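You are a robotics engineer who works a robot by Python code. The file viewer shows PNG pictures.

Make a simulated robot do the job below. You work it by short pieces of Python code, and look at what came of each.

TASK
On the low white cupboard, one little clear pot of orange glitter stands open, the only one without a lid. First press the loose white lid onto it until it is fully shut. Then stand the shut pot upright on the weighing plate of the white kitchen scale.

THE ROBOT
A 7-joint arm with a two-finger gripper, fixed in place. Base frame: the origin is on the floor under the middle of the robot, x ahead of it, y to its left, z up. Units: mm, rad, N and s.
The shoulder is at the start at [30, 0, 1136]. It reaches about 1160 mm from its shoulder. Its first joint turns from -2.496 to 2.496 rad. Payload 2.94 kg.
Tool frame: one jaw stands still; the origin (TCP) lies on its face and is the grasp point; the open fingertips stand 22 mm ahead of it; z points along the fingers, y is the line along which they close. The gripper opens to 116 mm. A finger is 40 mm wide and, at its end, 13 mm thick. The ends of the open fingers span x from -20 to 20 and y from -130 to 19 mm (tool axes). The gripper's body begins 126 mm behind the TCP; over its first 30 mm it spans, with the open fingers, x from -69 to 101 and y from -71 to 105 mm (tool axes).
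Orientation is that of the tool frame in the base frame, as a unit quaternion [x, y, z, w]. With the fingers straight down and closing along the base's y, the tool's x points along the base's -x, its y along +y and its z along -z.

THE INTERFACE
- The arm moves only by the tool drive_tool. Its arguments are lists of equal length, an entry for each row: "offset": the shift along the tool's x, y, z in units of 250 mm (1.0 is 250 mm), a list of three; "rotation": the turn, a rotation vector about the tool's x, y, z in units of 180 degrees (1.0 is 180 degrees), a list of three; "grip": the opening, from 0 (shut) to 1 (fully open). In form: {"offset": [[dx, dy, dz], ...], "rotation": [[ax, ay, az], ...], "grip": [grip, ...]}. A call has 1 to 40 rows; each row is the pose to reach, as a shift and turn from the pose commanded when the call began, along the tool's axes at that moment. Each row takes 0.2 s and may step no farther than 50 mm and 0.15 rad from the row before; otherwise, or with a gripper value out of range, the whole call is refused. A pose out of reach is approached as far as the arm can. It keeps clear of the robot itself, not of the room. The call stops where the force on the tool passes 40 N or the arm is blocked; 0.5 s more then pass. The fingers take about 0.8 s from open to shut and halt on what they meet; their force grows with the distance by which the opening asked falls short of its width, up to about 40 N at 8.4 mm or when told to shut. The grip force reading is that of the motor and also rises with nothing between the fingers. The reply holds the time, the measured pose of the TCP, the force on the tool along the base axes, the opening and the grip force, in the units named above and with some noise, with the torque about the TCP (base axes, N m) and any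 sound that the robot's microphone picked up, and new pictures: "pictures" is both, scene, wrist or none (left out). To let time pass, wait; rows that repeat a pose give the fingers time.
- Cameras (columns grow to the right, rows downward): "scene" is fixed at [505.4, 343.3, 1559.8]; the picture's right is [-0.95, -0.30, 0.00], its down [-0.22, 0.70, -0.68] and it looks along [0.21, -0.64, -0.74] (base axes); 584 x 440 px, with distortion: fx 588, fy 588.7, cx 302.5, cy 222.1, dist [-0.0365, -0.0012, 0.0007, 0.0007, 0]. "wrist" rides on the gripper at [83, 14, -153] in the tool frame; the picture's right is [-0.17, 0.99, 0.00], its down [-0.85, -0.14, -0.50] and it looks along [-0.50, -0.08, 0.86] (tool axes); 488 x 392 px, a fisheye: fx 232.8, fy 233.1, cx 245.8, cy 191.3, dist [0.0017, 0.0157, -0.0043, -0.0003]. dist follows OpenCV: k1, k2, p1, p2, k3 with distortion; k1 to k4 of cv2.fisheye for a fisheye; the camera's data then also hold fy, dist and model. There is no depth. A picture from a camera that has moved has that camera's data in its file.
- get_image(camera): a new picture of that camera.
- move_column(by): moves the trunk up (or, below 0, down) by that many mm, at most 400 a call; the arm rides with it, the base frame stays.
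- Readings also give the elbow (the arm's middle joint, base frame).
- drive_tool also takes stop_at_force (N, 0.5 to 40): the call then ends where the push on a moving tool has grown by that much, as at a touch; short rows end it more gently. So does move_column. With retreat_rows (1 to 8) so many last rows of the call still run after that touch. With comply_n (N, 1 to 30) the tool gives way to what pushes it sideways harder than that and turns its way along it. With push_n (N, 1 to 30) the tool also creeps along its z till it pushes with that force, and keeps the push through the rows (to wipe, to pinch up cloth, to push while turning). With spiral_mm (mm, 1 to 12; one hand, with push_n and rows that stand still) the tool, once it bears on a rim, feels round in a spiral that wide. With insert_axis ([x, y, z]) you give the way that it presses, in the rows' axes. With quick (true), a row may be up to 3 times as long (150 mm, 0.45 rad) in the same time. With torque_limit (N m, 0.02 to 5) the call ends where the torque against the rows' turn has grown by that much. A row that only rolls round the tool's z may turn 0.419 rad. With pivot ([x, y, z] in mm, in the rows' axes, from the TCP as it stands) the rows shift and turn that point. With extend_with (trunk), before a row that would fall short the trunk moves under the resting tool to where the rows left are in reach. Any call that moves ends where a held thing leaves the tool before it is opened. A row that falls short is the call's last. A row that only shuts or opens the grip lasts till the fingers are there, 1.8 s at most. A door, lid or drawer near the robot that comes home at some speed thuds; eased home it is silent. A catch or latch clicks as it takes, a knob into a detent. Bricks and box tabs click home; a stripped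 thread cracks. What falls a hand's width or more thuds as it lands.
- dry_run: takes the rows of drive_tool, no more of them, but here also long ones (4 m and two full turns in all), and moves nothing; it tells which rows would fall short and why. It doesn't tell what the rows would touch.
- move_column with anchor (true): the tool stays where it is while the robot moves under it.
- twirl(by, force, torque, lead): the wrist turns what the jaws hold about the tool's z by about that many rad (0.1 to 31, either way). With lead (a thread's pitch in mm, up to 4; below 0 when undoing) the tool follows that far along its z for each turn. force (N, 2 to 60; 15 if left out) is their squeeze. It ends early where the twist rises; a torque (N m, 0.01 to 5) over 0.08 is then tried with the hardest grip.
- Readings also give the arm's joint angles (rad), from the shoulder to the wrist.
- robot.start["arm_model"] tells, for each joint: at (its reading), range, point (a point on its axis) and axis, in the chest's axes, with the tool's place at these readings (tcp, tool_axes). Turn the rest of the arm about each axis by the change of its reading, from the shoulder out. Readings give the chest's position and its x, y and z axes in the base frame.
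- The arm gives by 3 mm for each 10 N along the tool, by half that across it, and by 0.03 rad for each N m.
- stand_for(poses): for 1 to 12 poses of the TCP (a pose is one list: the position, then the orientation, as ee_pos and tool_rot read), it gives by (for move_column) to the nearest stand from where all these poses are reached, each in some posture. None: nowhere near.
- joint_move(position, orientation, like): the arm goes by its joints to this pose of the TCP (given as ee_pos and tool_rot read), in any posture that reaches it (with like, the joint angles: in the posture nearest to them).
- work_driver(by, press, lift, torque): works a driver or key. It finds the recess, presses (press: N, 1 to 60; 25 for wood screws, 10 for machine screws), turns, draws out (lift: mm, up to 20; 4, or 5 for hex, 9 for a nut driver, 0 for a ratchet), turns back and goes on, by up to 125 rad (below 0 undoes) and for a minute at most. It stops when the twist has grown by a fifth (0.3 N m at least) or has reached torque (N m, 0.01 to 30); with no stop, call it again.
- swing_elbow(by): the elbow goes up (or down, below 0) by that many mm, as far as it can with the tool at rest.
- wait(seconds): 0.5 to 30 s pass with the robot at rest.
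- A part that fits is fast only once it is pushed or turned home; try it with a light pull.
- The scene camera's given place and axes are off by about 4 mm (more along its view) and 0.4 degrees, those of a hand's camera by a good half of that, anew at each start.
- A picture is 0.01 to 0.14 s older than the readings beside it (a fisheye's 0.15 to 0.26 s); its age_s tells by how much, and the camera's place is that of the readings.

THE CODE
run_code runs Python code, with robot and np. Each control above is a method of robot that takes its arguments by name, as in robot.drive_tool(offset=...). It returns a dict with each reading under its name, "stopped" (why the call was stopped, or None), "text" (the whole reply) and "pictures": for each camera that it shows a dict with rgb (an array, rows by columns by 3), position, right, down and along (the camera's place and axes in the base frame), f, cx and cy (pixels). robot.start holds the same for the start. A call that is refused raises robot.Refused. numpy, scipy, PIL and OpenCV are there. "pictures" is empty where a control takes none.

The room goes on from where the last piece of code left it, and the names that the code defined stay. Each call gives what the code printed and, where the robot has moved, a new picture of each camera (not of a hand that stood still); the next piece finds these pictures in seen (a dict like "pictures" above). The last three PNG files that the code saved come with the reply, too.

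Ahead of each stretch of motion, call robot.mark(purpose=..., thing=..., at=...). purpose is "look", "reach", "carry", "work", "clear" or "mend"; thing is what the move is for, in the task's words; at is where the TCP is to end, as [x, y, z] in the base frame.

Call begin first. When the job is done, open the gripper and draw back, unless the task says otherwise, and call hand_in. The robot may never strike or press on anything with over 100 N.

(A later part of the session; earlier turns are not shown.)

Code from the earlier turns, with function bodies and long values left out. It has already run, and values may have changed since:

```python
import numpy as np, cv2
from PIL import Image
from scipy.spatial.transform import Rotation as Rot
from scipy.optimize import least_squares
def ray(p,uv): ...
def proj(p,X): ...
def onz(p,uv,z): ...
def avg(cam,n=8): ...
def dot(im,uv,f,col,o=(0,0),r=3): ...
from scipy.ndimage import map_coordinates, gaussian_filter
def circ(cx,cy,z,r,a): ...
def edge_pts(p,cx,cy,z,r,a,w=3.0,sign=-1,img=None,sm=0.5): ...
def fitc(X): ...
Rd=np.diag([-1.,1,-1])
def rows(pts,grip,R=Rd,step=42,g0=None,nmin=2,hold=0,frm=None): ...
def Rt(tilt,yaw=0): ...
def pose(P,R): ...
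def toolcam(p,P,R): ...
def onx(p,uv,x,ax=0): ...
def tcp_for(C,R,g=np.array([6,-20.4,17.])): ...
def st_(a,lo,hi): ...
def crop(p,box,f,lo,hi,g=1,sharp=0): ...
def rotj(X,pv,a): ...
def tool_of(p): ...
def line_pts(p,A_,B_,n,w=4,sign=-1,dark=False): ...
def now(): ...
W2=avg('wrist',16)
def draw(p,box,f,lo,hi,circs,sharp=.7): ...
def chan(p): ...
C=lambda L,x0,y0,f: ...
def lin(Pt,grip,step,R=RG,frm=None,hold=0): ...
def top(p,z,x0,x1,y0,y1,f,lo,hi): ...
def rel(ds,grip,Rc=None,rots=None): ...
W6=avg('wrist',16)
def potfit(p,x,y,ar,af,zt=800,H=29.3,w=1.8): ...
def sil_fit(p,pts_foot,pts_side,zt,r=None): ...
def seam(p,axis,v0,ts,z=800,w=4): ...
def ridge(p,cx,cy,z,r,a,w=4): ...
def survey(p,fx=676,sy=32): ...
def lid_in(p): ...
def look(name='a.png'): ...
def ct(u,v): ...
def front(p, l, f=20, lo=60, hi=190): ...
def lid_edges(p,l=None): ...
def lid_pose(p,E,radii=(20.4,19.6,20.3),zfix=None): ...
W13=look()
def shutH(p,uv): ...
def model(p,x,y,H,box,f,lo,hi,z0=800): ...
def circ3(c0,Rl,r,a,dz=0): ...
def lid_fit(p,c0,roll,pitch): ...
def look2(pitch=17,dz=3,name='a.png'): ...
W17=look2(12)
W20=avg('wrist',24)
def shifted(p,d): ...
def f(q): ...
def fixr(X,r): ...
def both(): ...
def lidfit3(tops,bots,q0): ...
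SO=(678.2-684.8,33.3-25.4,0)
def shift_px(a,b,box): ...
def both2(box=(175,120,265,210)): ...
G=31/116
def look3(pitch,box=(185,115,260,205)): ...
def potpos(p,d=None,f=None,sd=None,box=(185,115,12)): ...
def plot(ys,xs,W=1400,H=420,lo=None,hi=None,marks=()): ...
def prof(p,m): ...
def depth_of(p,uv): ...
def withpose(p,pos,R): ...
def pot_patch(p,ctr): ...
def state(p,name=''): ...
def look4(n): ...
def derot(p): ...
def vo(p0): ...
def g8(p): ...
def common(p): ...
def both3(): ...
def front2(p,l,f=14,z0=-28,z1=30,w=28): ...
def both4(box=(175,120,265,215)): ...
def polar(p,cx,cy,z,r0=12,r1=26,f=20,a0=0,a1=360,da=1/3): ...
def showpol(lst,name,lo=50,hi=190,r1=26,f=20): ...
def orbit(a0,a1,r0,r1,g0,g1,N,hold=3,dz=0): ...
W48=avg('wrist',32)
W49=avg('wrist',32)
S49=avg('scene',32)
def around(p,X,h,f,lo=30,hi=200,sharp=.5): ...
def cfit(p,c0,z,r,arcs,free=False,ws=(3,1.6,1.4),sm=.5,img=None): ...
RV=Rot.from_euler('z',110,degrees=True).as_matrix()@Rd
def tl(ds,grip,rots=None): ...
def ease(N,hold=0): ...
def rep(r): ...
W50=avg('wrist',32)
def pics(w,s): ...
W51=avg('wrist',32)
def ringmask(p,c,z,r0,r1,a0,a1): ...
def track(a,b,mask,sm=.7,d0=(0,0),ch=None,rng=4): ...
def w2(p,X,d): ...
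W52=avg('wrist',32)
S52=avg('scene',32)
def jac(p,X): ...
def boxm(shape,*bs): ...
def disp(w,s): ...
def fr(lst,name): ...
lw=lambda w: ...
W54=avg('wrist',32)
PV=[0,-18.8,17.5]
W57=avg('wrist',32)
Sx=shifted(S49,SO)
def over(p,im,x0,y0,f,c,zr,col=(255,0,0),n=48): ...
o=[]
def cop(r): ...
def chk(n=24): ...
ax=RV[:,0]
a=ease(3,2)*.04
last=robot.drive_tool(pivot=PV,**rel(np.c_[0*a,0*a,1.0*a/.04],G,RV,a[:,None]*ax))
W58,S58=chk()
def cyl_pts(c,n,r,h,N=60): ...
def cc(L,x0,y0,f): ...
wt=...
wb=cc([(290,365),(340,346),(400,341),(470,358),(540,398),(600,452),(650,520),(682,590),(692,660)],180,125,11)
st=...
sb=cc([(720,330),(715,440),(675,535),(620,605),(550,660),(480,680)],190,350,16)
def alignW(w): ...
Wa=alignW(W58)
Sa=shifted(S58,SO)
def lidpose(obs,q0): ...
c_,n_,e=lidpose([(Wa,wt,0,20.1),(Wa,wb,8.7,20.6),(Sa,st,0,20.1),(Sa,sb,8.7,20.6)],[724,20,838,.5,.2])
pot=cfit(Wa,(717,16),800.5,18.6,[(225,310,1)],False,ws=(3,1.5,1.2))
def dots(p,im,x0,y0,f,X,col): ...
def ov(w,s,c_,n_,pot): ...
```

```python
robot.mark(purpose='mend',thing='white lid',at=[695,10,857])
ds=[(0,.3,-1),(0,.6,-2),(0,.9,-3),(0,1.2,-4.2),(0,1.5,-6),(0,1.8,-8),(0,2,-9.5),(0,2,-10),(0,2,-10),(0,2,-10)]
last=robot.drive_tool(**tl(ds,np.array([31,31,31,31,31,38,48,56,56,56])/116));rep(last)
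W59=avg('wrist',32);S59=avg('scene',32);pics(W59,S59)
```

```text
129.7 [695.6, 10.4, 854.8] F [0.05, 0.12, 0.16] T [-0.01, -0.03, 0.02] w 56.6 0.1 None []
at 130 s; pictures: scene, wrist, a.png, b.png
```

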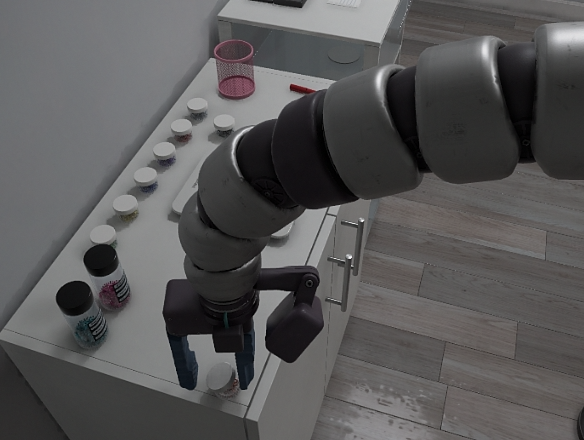

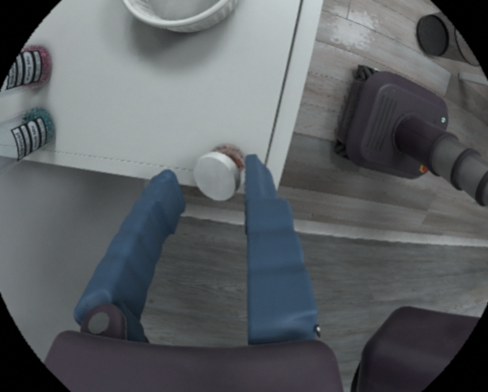

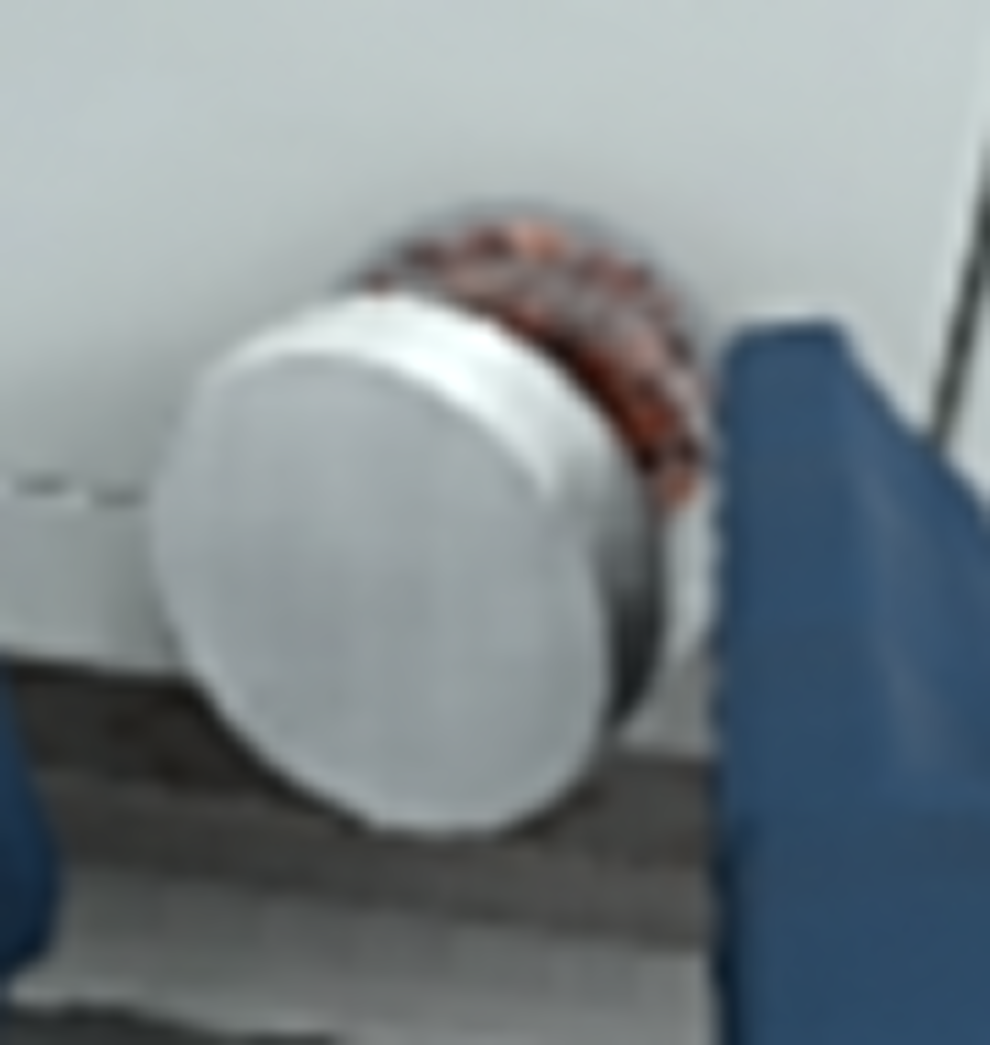

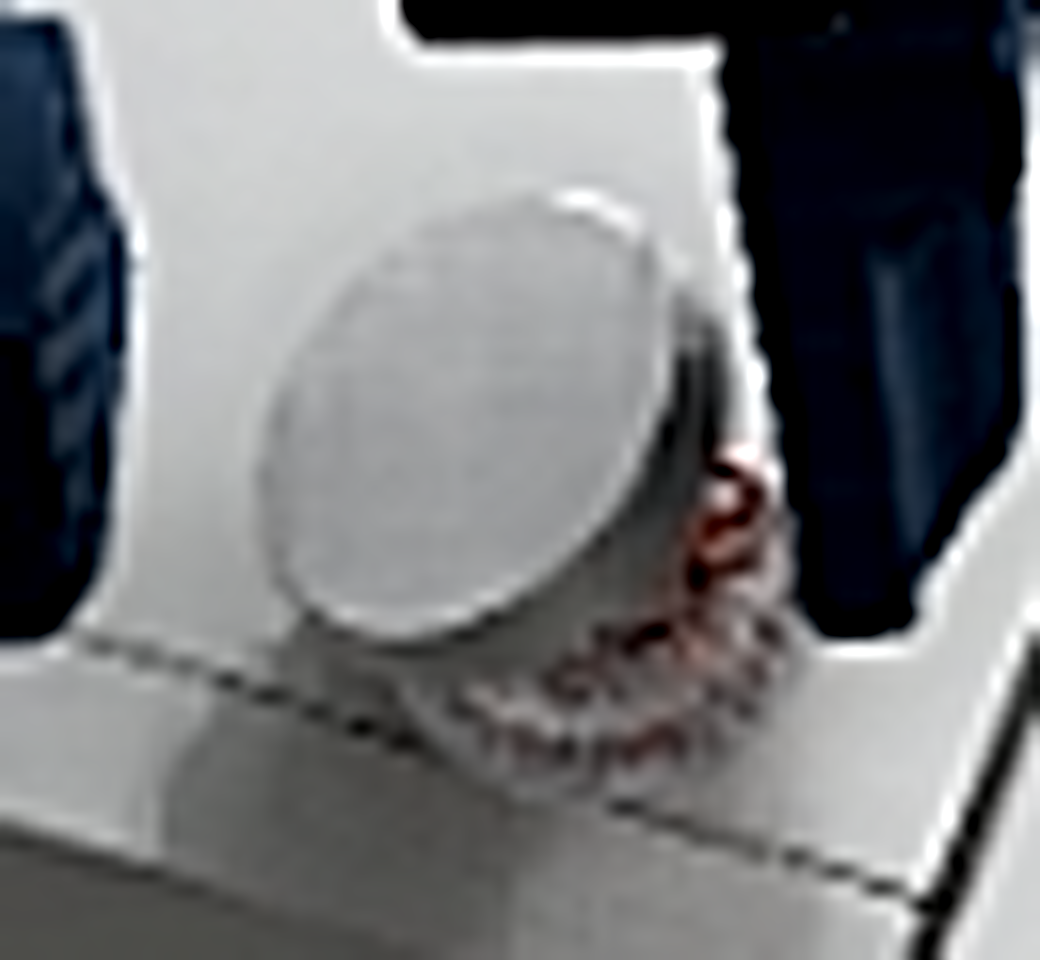

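```python
def refine(p,c,n,r,h,arcs,w=1.6,thr=.25):
    g=gaussian_filter(p['f32'].mean(2).astype(float),.5);o=[];rs=np.linspace(r-w,r+w,61)
    n=np.array(n);a=np.cross([0,1,0],n);a/=np.linalg.norm(a);b=np.cross(n,a)
    for a0,a1,sg in arcs:
        for t in np.radians(np.arange(a0,a1,3)):
            uv=proj(p,c-h*n+rs[:,None]*(np.cos(t)*a+np.sin(t)*b));d=np.gradient(map_coordinates(g,[uv[:,1],uv[:,0]],order=3))*sg;i=np.argmax(d)
            if 0<i<60 and d[i]>thr:o.append(uv[i])
    return np.array(o)
def lidpose2(obs,c,n,level=False):
    def f(q):
        n=np.array([0,0,1.]) if level else np.array([q[3],q[4],1]);n/=np.linalg.norm(n);o=[]
        for p,uv,h,r in obs:
            c1=q[:3]-h*n;d=ray(p,uv);X=p['position']+d*(((c1-p['position'])@n)/(d@n))[:,None];o.append(np.linalg.norm(X-c1,axis=1)-r)
        return np.concatenate(o)
    r=least_squares(f,np.r_[c,n[0]/n[2],n[1]/n[2]],loss='soft_l1',f_scale=.25);n=np.array([r.x[3],r.x[4],1]);n/=np.linalg.norm(n);return r.x[:3],n,np.sqrt(np.mean(r.fun**2))
Wa=alignW(W59);Sa=shifted(S59,SO)
for w in (2.2,1.4,1.2):
    obs=[(Wa,refine(Wa,c_,n_,20.2,0,[(-50,170,-1)],w),0,20.2),(Wa,refine(Wa,c_,n_,19.6,0,[(205,290,1)],w),0,19.6),(Wa,refine(Wa,c_,n_,20.6,8.7,[(200,290,-1),(140,170,1)],w),8.7,20.6),
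         (Sa,refine(Sa,c_,n_,20.2,0,[(30,190,-1)],w),0,20.3)]
    c_,n_,e=lidpose2(obs,c_,n_)
    print(c_.round(1),n_.round(3),np.degrees(np.arccos(n_[2])).round(1),np.degrees(np.arctan2(n_[1],n_[0])).round(1),round(e,2),'bottom',(c_-8.7*n_).round(1))
pot=cfit(Wa,(716,18),800.5,18.6,[(200,310,1)],False,ws=(2,1.5,1.2));print(pot,tool_of(Wa)[0],tool_of(W59)[0])
ov(Wa,Sa,c_,n_,(715.8,17))
Wb=alignW(W49);c0=np.array([719.5,20,838.7]);n0=np.array([0,0,1.])
for w in (2.2,1.4,1.2):
    obs=[(Wb,refine(Wb,c0,n0,20.2,0,[(-12,170,-1)],w),0,20.2),(Wb,refine(Wb,c0,n0,19.6,0,[(225,300,1)],w),0,19.6),(Wb,refine(Wb,c0,n0,20.6,8.7,[(200,335,-1)],w),8.7,20.6),(Sx,refine(Sx,c0,n0,20.2,0,[(40,200,-1)],w),0,20.3)]
    c0,n0,e=lidpose2(obs,c0,n0);print('level',c0.round(1),n0.round(3),e,(c0-8.7*n0).round(1))
print(cfit(Wb,(718,20),800.5,18.6,[(200,310,1)],False,ws=(2,1.5,1.2)))
```

```text
seams 675.6 33.8
[723.8  19.8 837. ] [0.399 0.074 0.914] 23.9 10.5 0.48 bottom [720.3  19.2 829.1]
[723.8  19.8 837. ] [0.393 0.072 0.917] 23.6 10.4 0.37 bottom [720.4  19.2 829.1]
[723.8  19.9 837.1] [0.393 0.072 0.917] 23.5 10.4 0.32 bottom [720.4  19.2 829.1]
[717.95  18.05  18.6    0.45] [697.96756031  11.63145379 855.27020467] [695.36756031  12.13145379 855.27020467]
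seams 675.5 32.7
level [720.3  20.5 838.9] [ 0.007 -0.027  1.   ] 0.37986544514052917 [720.3  20.7 830.2]
level [720.4  20.5 838.9] [ 0.004 -0.028  1.   ] 0.2864420267800629 [720.3  20.7 830.2]
level [720.3  20.5 838.9] [ 0.003 -0.028  1.   ] 0.25370571649836177 [720.3  20.7 830.2]
[718.4   20.22  18.6    0.4 ]
at 130 s; pictures: a.png, b.png
```

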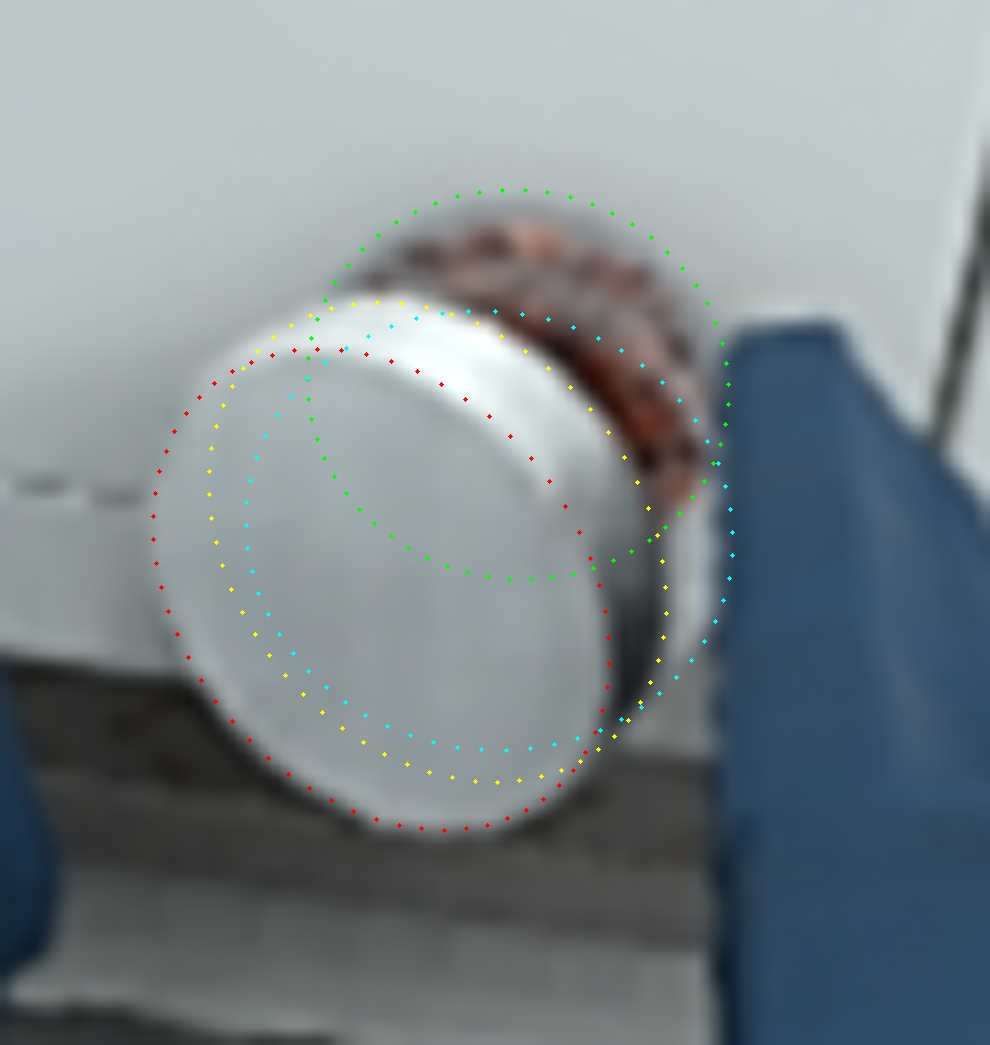

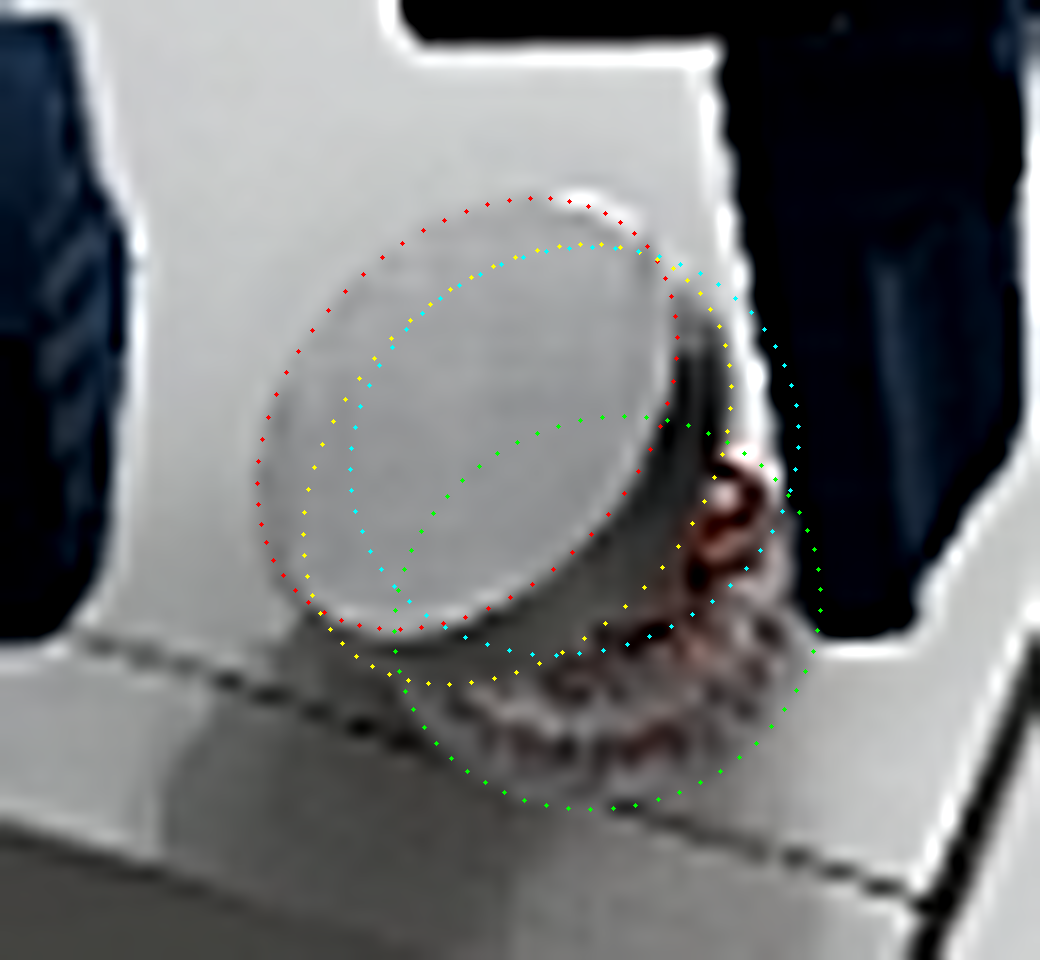

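```python
P0,R0=tool_of(Wa)
nn=np.array([.405,.10,.909]);nn/=np.linalg.norm(nn)
rv=np.cross([0,0,1],nn);rv*=np.arcsin(np.linalg.norm(rv))/np.linalg.norm(rv)
R3=Rot.from_rotvec(rv).as_matrix()@RV
Lw=np.array([723.8,19.8,837.2])
l0=(Lw-P0)@R0;l1=np.array([0,-22.0,8.0]);print(l0.round(1))
u=ease(8,3);rv0=Rot.from_matrix(R0.T@R3).as_rotvec()
ds=[];
for t in u:
    Rr=Rot.from_rotvec(rv0*t).as_matrix();l=l0+(l1-l0)*np.array([t,t**2,t]);ds.append(l0-Rr@l)
    tip=P0+R0@(ds[-1]+Rr@np.array([0,0,21.3]));mv=P0+R0@(ds[-1]+Rr@np.array([0,-56,10]))
    ed=((Lw-8.7*nn+20.6*R3[:,1]-P0)@R0-ds[-1])@Rr
    print(round(t,2),tip.round(1),mv.round(1),ed.round(1))
kw=tl(ds,(56-6*u**3)/116,u[:,None]*rv0)
print(robot.dry_run(**kw)['text'],(Lw-R3@l1).round(1))
```

```text
[  1.1 -27.   18.2]
0.04 [698.   11.8 834. ] [750.9  30.5 844.6] [ 1.  -4.6 17.4]
0.16 [697.9  11.6 834.2] [751.3  30.6 842. ] [ 0.9 -4.5 17.4]
0.32 [698.   11.5 834.4] [751.7  30.6 838.3] [ 0.7 -4.2 17.3]
0.5 [698.3  11.4 834.6] [752.1  30.6 833.9] [ 0.5 -3.8 17.2]
0.68 [698.7  11.3 834.6] [752.2  30.6 829.4] [ 0.3 -3.1 17. ]
0.84 [699.1  11.4 834.5] [752.2  30.5 825.4] [ 0.1 -2.3 16.9]
0.96 [699.5  11.4 834.3] [752.   30.5 822.4] [ 0.  -1.7 16.8]
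1.0 [699.7  11.4 834.2] [751.9  30.5 821.3] [ 0.  -1.4 16.7]
1.0 [699.7  11.4 834.2] [751.9  30.5 821.3] [ 0.  -1.4 16.7]
1.0 [699.7  11.4 834.2] [751.9  30.5 821.3] [ 0.  -1.4 16.7]
1.0 [699.7  11.4 834.2] [751.9  30.5 821.3] [ 0.  -1.4 16.7]
would fall short: row 5, 6, 7, 8, 9, 10, 11 (row 5: joint 2 at its end (1 is at the shoulder); short by 4.0 mm and 0.105 rad; no clear posture reaches the last pose from here; it does with the tool turned by [0.175, -0.489, -0.017] rad about the base axes; with extend_with the robot looks for a place from which the rows are in reach) [708.3  13.6 853.6]
at 130 s; pictures: scene, wrist
```

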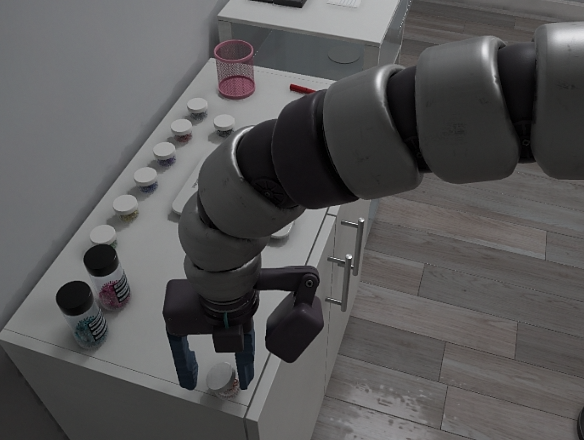

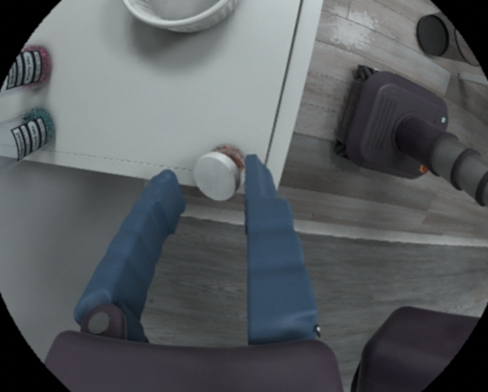

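```python
def Rroll(deg,base=RV):
    return Rot.from_rotvec(rv/np.linalg.norm(rv)*np.radians(deg)).as_matrix()@base
for deg in (24.6,20,16,12):
    Rr=Rroll(deg);print(deg,robot.stand_for(poses=[pose(Lw-Rr@l1,Rr),pose([697,11,838],RV),pose([697,11,870],RV)])['text'])
```

```text
24.6 by: None
20 by: None
16 by: None
12 by: None
at 130 s; pictures: scene, wrist
```

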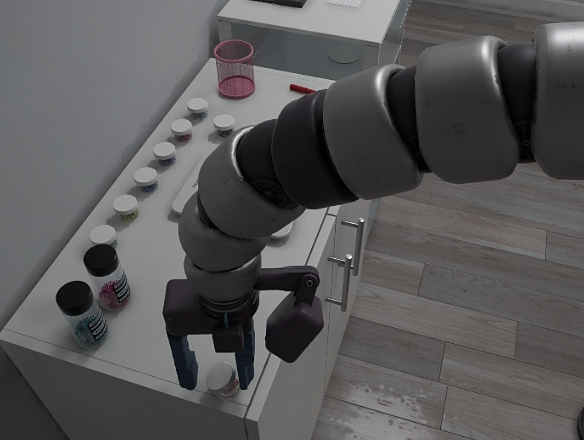

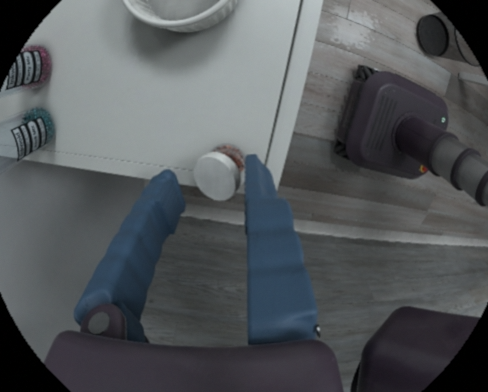

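```python
P,R=tool_of(W57)
im=crop(W57,(165,150,235,230),13,10,160,1,.5)
for x,col in ((17.5,(255,0,0)),(-17.5,(255,255,0)),(0,(0,255,0))):
    for z in (0,5,10,15,20):
        u_,v_=proj(W57,P+R@np.array([x,-39,z]));q=(int((u_-165+.5)*13),int((v_-150+.5)*13));cv2.circle(im,q,3,col,-1);cv2.putText(im,str(z),(q[0]+5,q[1]),0,.5,col)
Image.fromarray(im).save('a.png')
Wq=alignW(W49);P,R=tool_of(Wq);print(P)
im=crop(Sx,(160,335,275,400),10,5,120,.8,.3)
for y in (-75.5,1.5):
  for x,col in ((17.5,(255,0,0)),(-17.5,(255,255,0))):
    for z in (0,5,10,15,20):
        u_,v_=proj(Sx,P+R@np.array([x,y,z]));q=(int((u_-160+.5)*10),int((v_-335+.5)*10));cv2.circle(im,q,2,col,-1);cv2.putText(im,str(z),(q[0]+5,q[1]),0,.4,col)
Image.fromarray(im).save('b.png')
Wq=alignW(W52);P,R=tool_of(Wq);print(P);Sq=shifted(S52,SO)
im=crop(Sq,(175,340,265,395),13,5,120,.8,.3)
for y in (-39,1.5):
  for x,col in ((17.5,(255,0,0)),(-17.5,(255,255,0))):
    for z in (0,5,10,15,20):
        u_,v_=proj(Sq,P+R@np.array([x,y,z]));q=(int((u_-175+.5)*13),int((v_-340+.5)*13));cv2.circle(im,q,2,col,-1);cv2.putText(im,str(z),(q[0]+5,q[1]),0,.4,col)
Image.fromarray(im).save('c.png')
```

```text
seams 675.5 32.7
[689.14996982   9.02106884 852.75443776]
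seams 674.8 32.8
[699.18503597  13.09793362 873.07719264]
at 130 s; pictures: a.png, b.png, c.png
```

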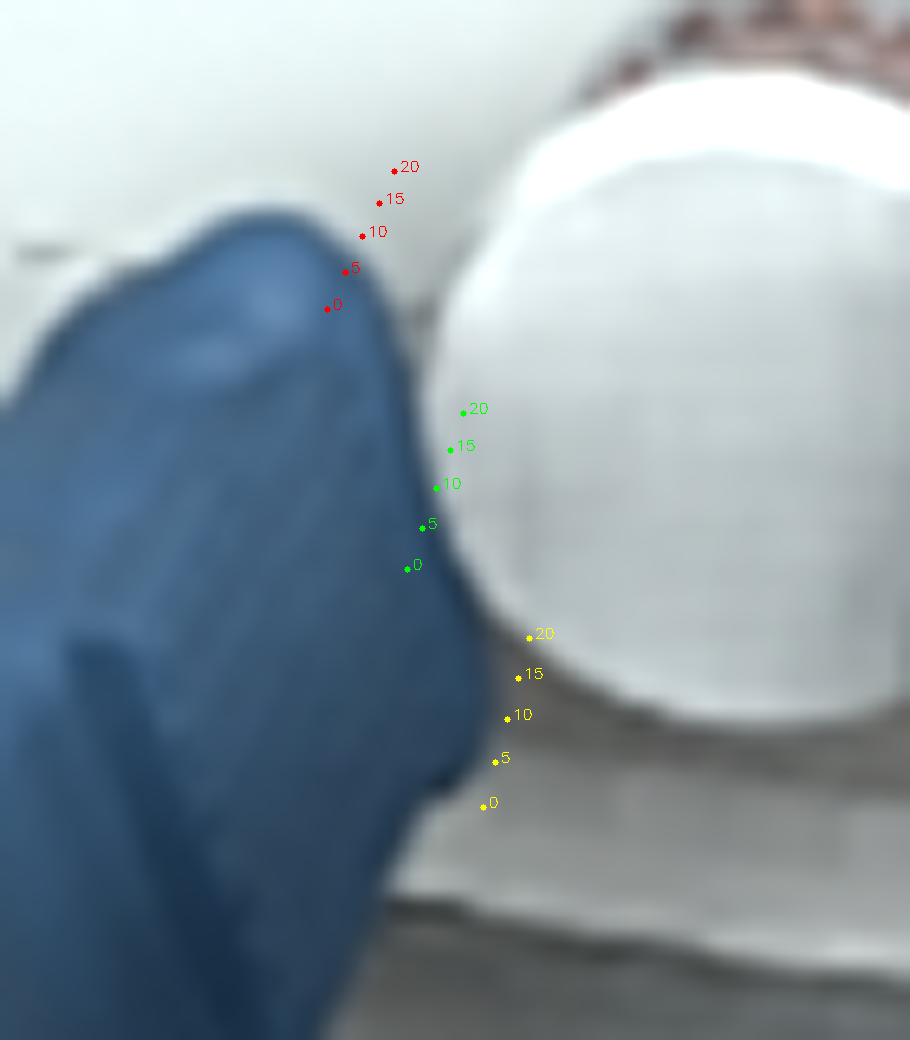

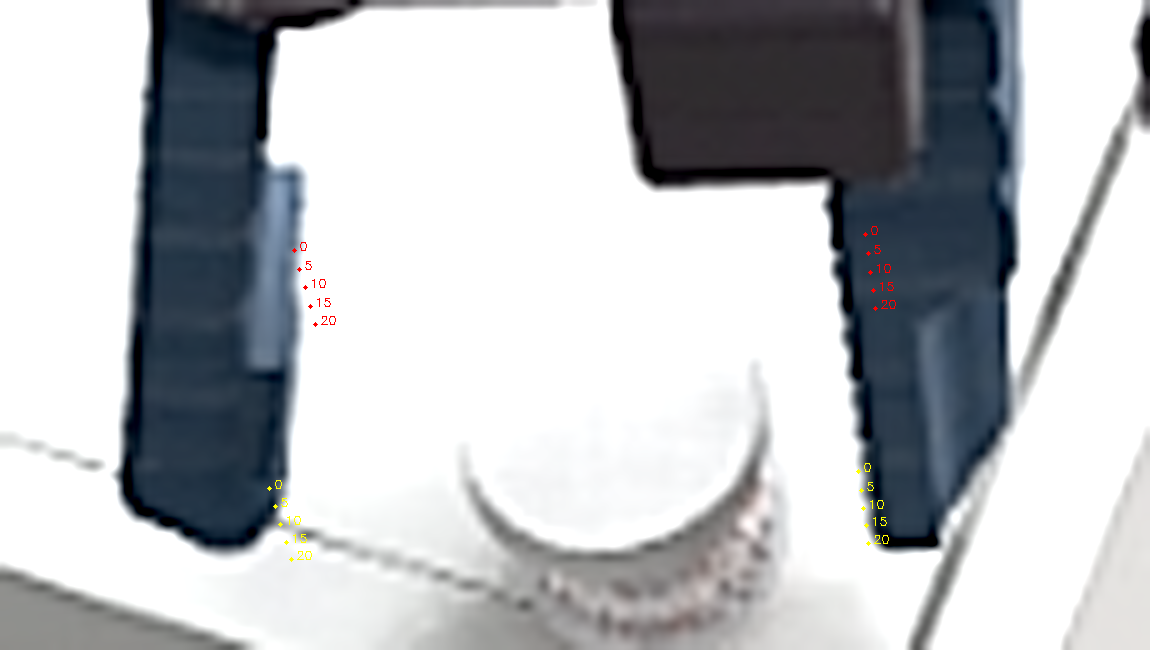

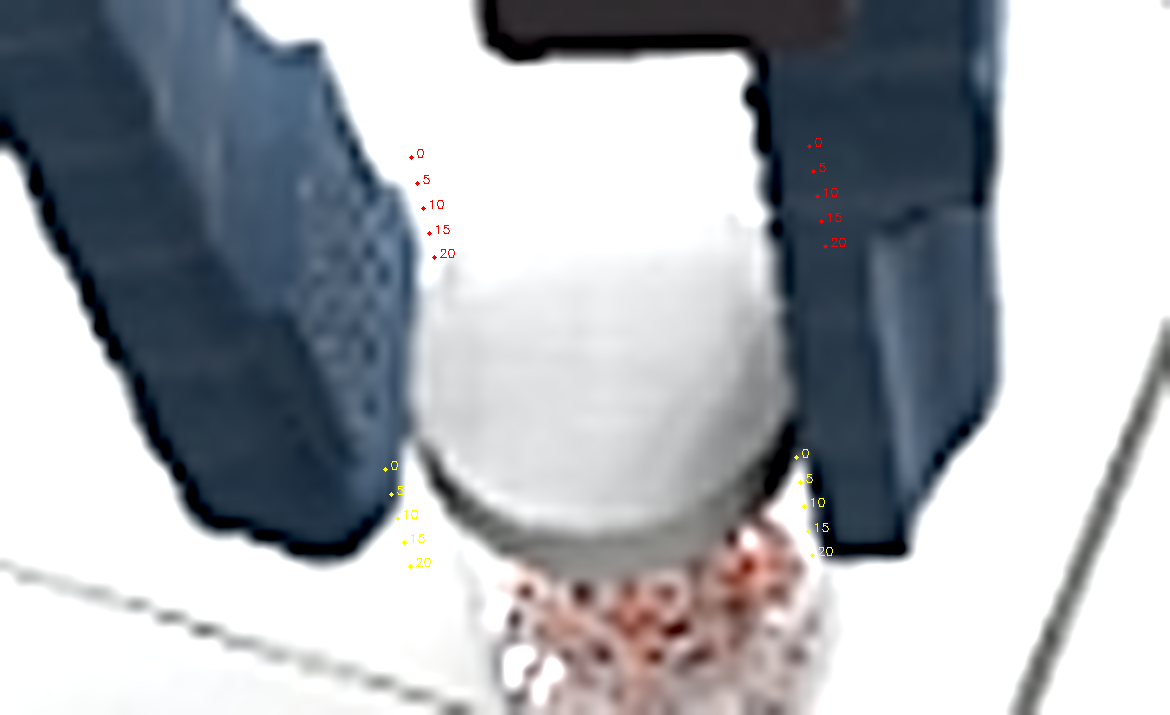

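```python
Lm=np.array([722.1,19.4,833.1])
R14=Rot.from_euler('z',14,degrees=True).as_matrix()@Rd
l0=(Lm-P0)@R0;l1=np.array([0,-24.5,16.0]);print(l0.round(1))
u=ease(18,3);rv0=Rot.from_matrix(R0.T@R14).as_rotvec();ds=[]
for t in u:
    Rr=Rot.from_rotvec(rv0*t).as_matrix();l=l0+(l1-l0)*np.array([t,t,t**3])+np.array([0,-4*np.sin(np.pi*t),0]);ds.append(l0-Rr@l)
kw=tl(ds,(56+8*np.sin(np.pi*u))/116,u[:,None]*rv0)
t=robot.dry_run(**kw)['text'];print(t)
if t.startswith('every'):
    robot.mark(purpose='mend',thing='white lid',at=[717,40,843])
    last=robot.drive_tool(**kw);rep(last)
    W60=avg('wrist',32);S60=avg('scene',32)
    Wa=common(W60);Sa=shifted(S60,SO);ov(Wa,Sa,c_,nn,(716.7,17.6));print(tool_of(Wa)[0],(Lm-tool_of(Wa)[0])@tool_of(Wa)[1])
```

```text
[  1.  -25.2  22.3]
every row is in reach
134.0 [712.3, 44.1, 849.3] F [-0.08, 0.1, 0.19] T [-0.02, 0.03, 0.02] w 55.6 0.1 None []
678.2 33.9
[713.68866673  42.30374143 847.61370717] [ -2.52091665 -24.26676521  14.51718567]
at 134 s; pictures: scene, wrist, a.png, b.png
```

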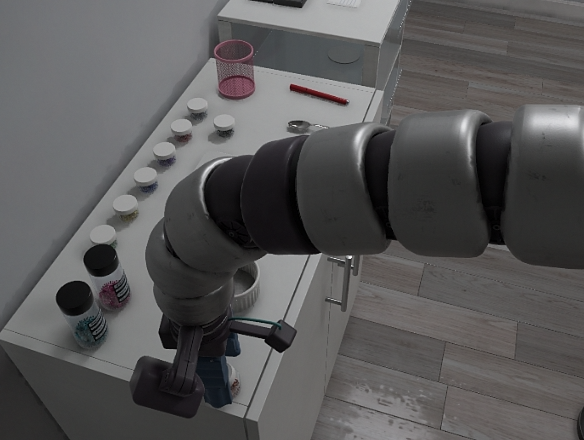

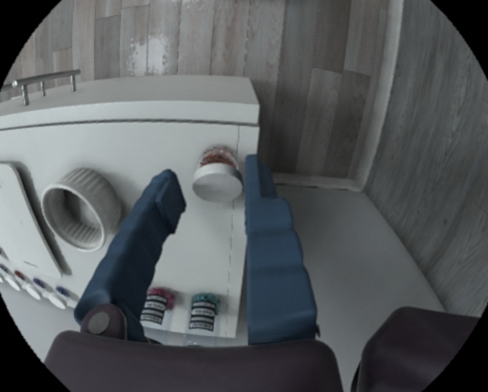

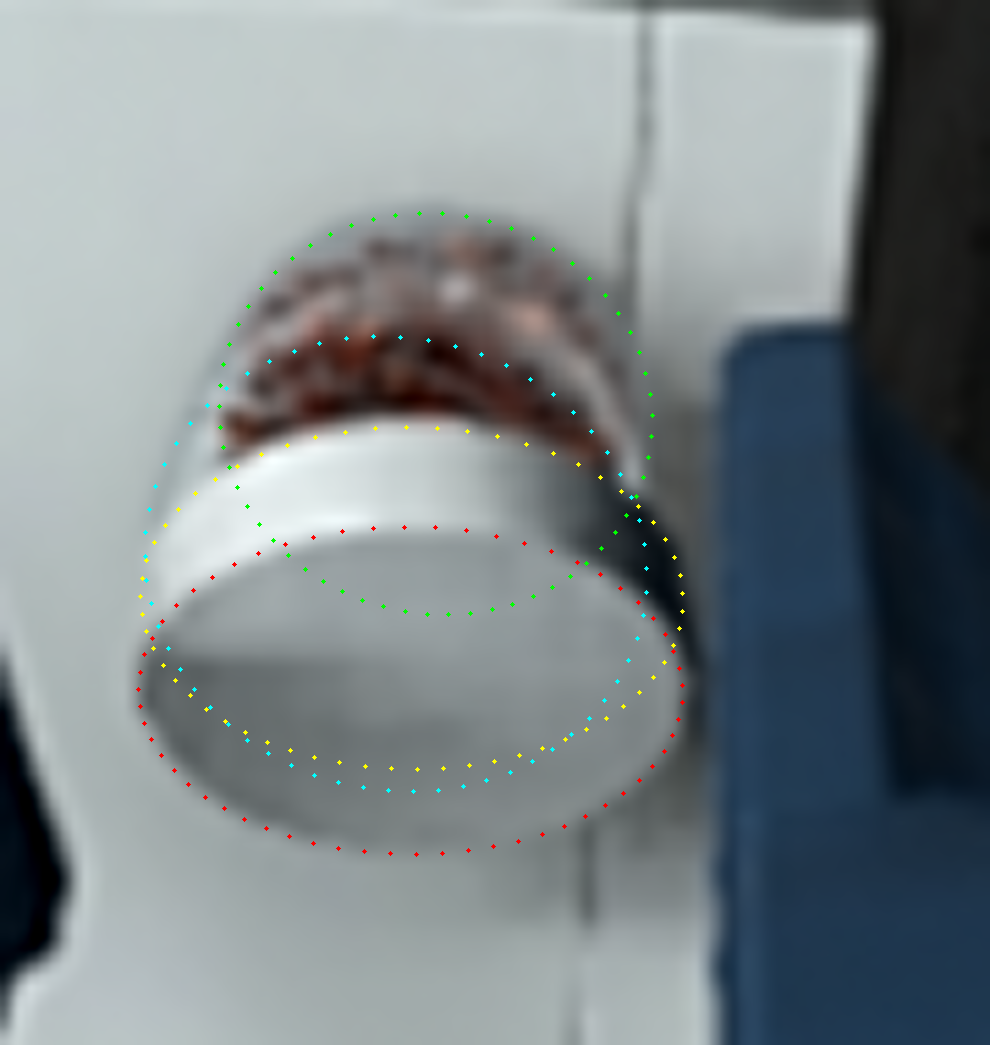

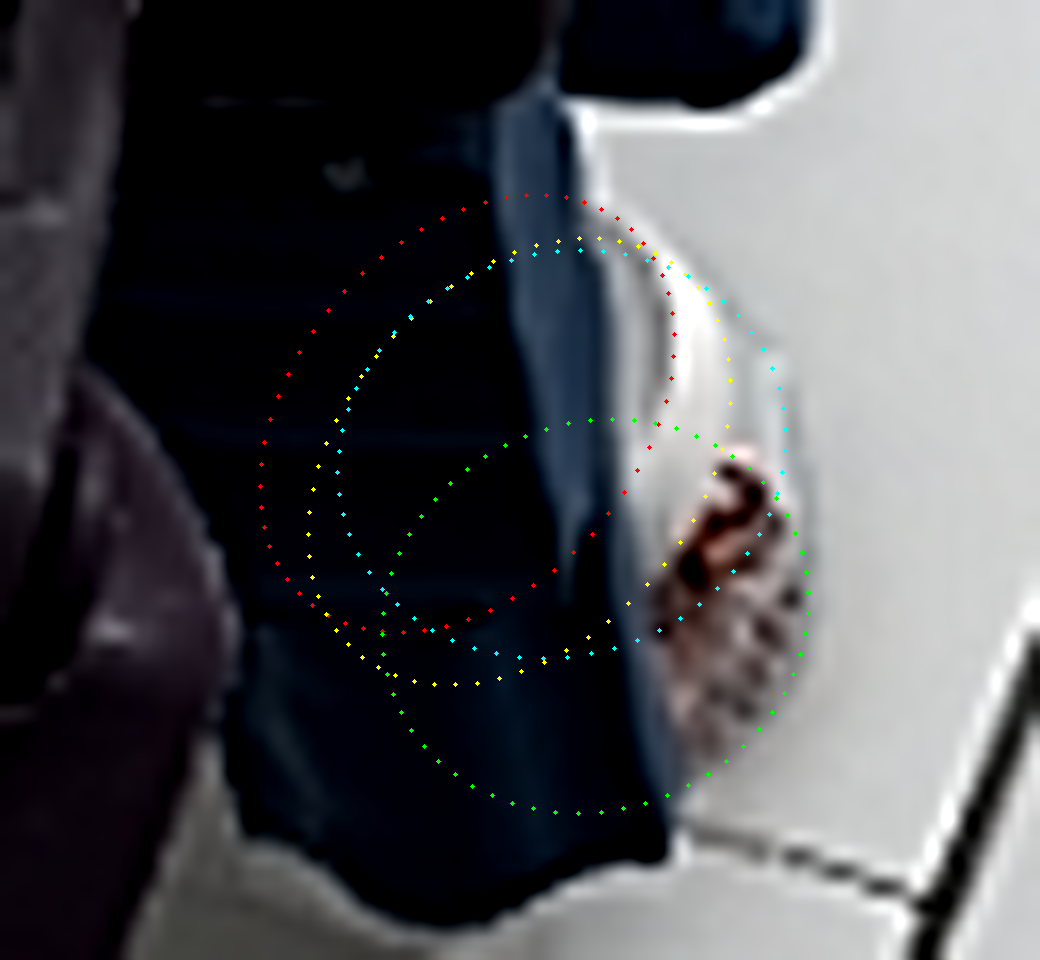

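```python
W59a=alignW(W59);S59a=shifted(S59,SO);c2,n2=c_.copy(),nn.copy()
for w in (2,1.4,1.2):
    obs=[(W59a,refine(W59a,c2,n2,20.2,0,[(-50,170,-1)],w),0,20.2),(W59a,refine(W59a,c2,n2,19.8,0,[(205,290,1)],w),0,19.8),(W59a,refine(W59a,c2,n2,20.6,8.9,[(200,290,-1),(140,170,1)],w),8.9,20.6),
         (S59a,refine(S59a,c2,n2,20.2,0,[(30,190,-1)],w),0,20.3),
         (Wa,refine(Wa,c2,n2,20.2,0,[(-75,10,1),(85,140,-1)],w*1.3,.1),0,20.2),(Wa,refine(Wa,c2,n2,19.8,0,[(180,255,1)],w*1.3,.1),0,19.8),(Wa,refine(Wa,c2,n2,20.6,8.9,[(160,230,-1)],w*1.3,.1),8.9,20.6)]
    c2,n2,e=lidpose2(obs,c2,n2)
print(c2.round(1),n2.round(3),np.degrees(np.arccos(n2[2])).round(1),np.degrees(np.arctan2(n2[1],n2[0])).round(1),round(e,2),'bottom',(c2-8.7*n2).round(1))
robot.mark(purpose='reach',thing='white lid',at=[717,39,843])
u=ease(4,1)
last=robot.drive_tool(**tl(np.vstack([u[:,None]*np.array([-2,-3.6,4.5]),[[-2,-3.6,4.5]]*6]),np.r_[56-9*u,44,41,38,35,31,31]/116));rep(last)
W61=avg('wrist',32);S61=avg('scene',32)
Wa=common(W61);Sa=shifted(S61,SO);ov(Wa,Sa,c2,n2,(716.7,17.6));print(tool_of(Wa)[0],(Lm-tool_of(Wa)[0])@tool_of(Wa)[1])
```

```text
seams 675.6 33.8
[723.8  20.  837. ] [0.4   0.076 0.913] 24.0 10.8 0.34 bottom [720.3  19.3 829. ]
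137.2 [715.9, 37.7, 844.4] F [0.06, 0.15, 0.22] T [0.0, -0.04, -0.02] w 42.5 38.6 None []
677.1 33.3
[716.79719028  38.87930625 844.27833403] [ -0.45958486 -20.05982564  11.39782837]
at 137 s; pictures: scene, wrist, a.png, b.png
```

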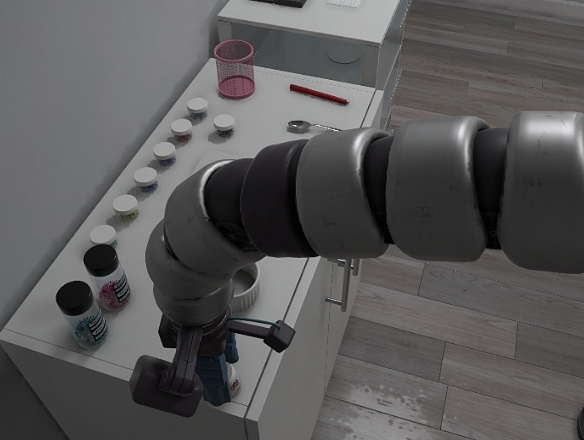

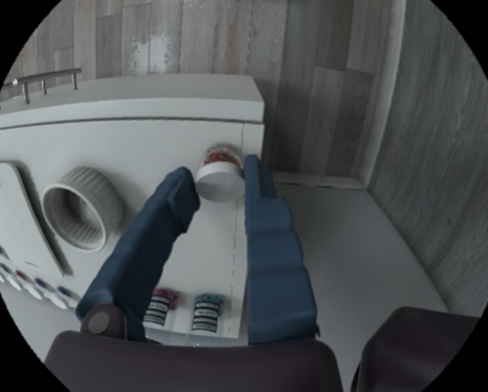

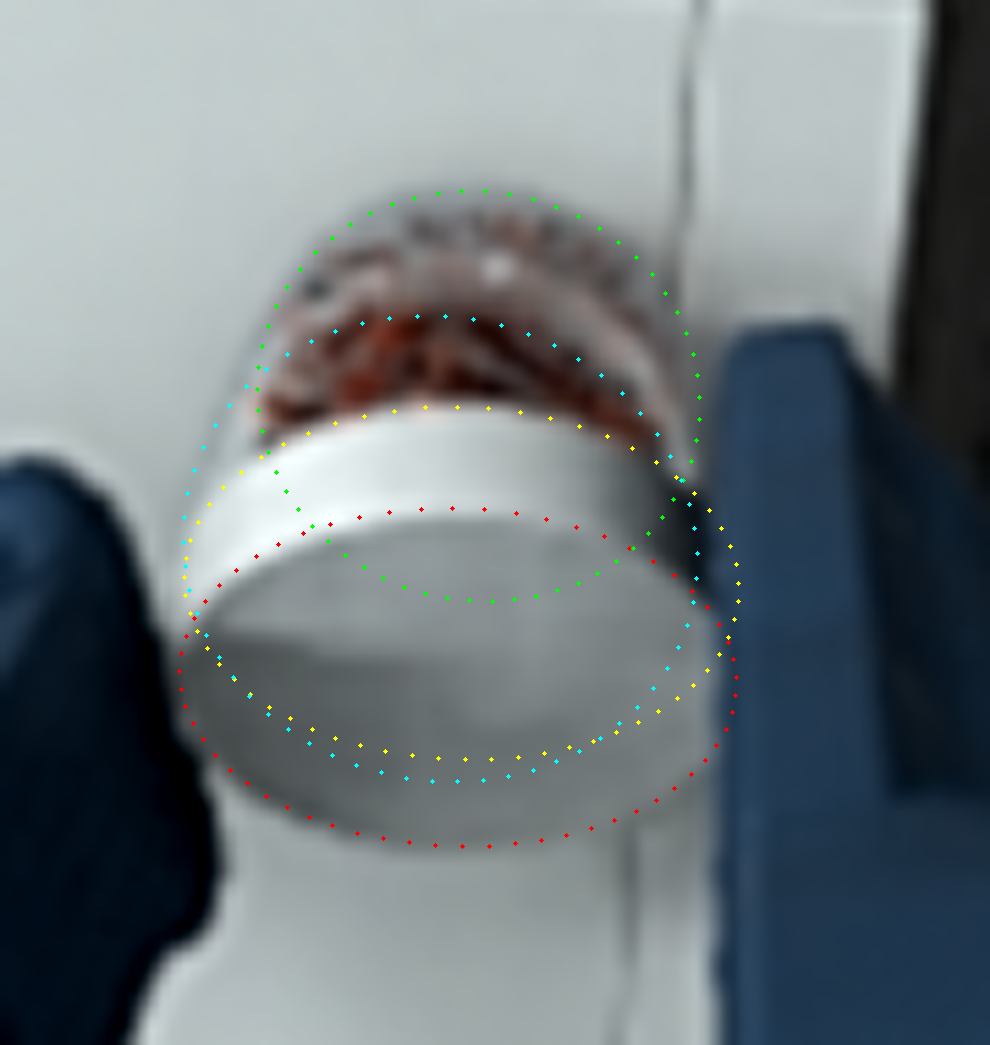

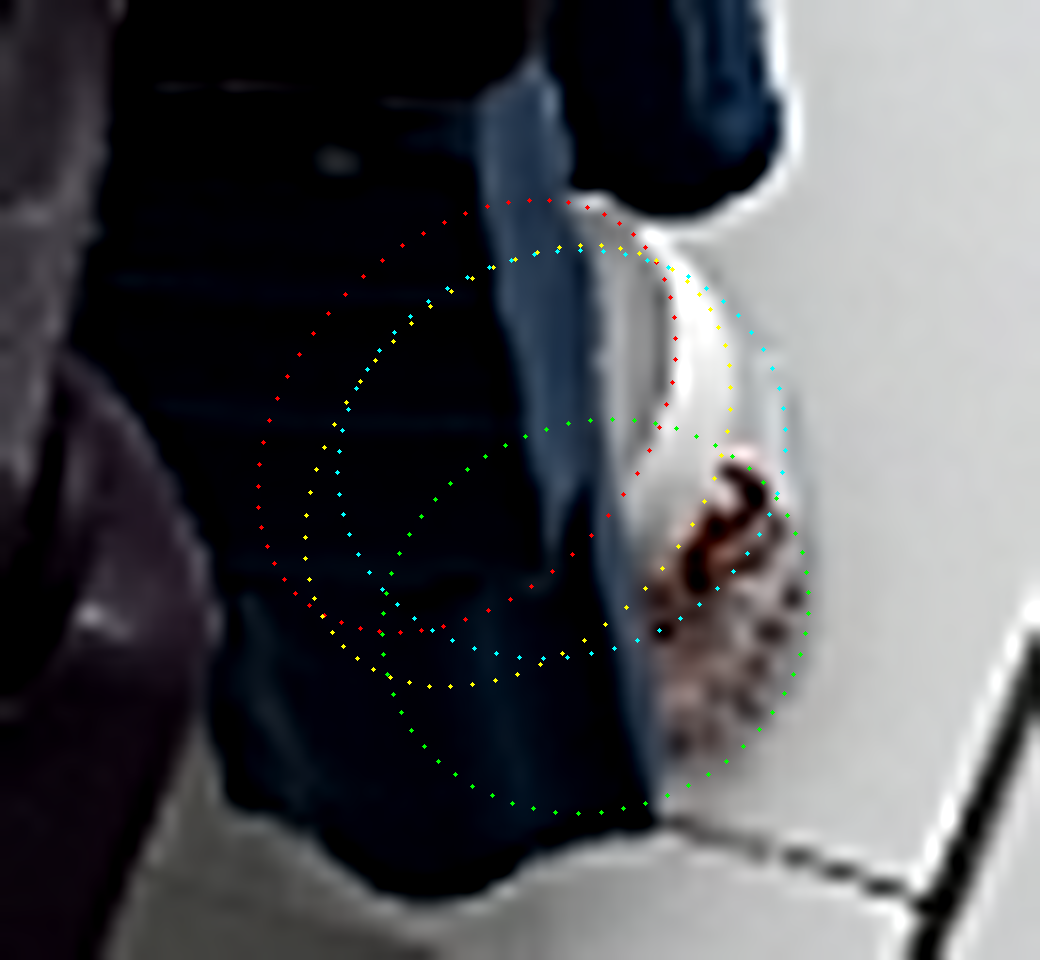

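```python
def unwrap(p,c,n,a0=170,a1=350):
    n=np.array(n,float);a=np.cross([0,1,0],n);a/=np.linalg.norm(a);b=np.cross(n,a)
    A,H=np.meshgrid(np.radians(np.arange(a0,a1,1/7)),np.arange(-1,10,.1))
    X=np.array(c)-H[...,None]*n+20.6*(np.cos(A)[...,None]*a+np.sin(A)[...,None]*b)
    uv=proj(p,X.reshape(-1,3)).reshape(*A.shape,2);g=map_coordinates(p['f32'].mean(2).astype(float),[uv[...,1],uv[...,0]],order=3)
    g=g-gaussian_filter(g,(0,35));im=np.clip(128+g*14,0,255).astype(np.uint8);im=np.dstack([im]*3).copy()
    for t in range(a0,a1,10): cv2.putText(im,str(t),((t-a0)*7,10),0,.35,(255,0,0));im[:14,(t-a0)*7]=(255,0,0)
    return im
Z=np.array([0,0,1.])
o=[unwrap(W49,(717.6,20.2,838.7),Z),unwrap(W50,(718.7,20.2,838.7),Z)]+[unwrap(w,lw(w),Z) for w in (W51,W52,W54,W57)]+[unwrap(W59a,c2,n2),unwrap(W48,(719.65,20.15,838.7),Z,90,270),unwrap(common(W60),c2,n2,90,270),unwrap(Wa,c2,n2,90,270)]
Image.fromarray(np.vstack(o)).save('a.png')
print([robot.get_image(camera='scene').get('grip_width') for _ in range(1)])
```

```text
678.2 33.9
[None]
at 137 s; pictures: a.png
```

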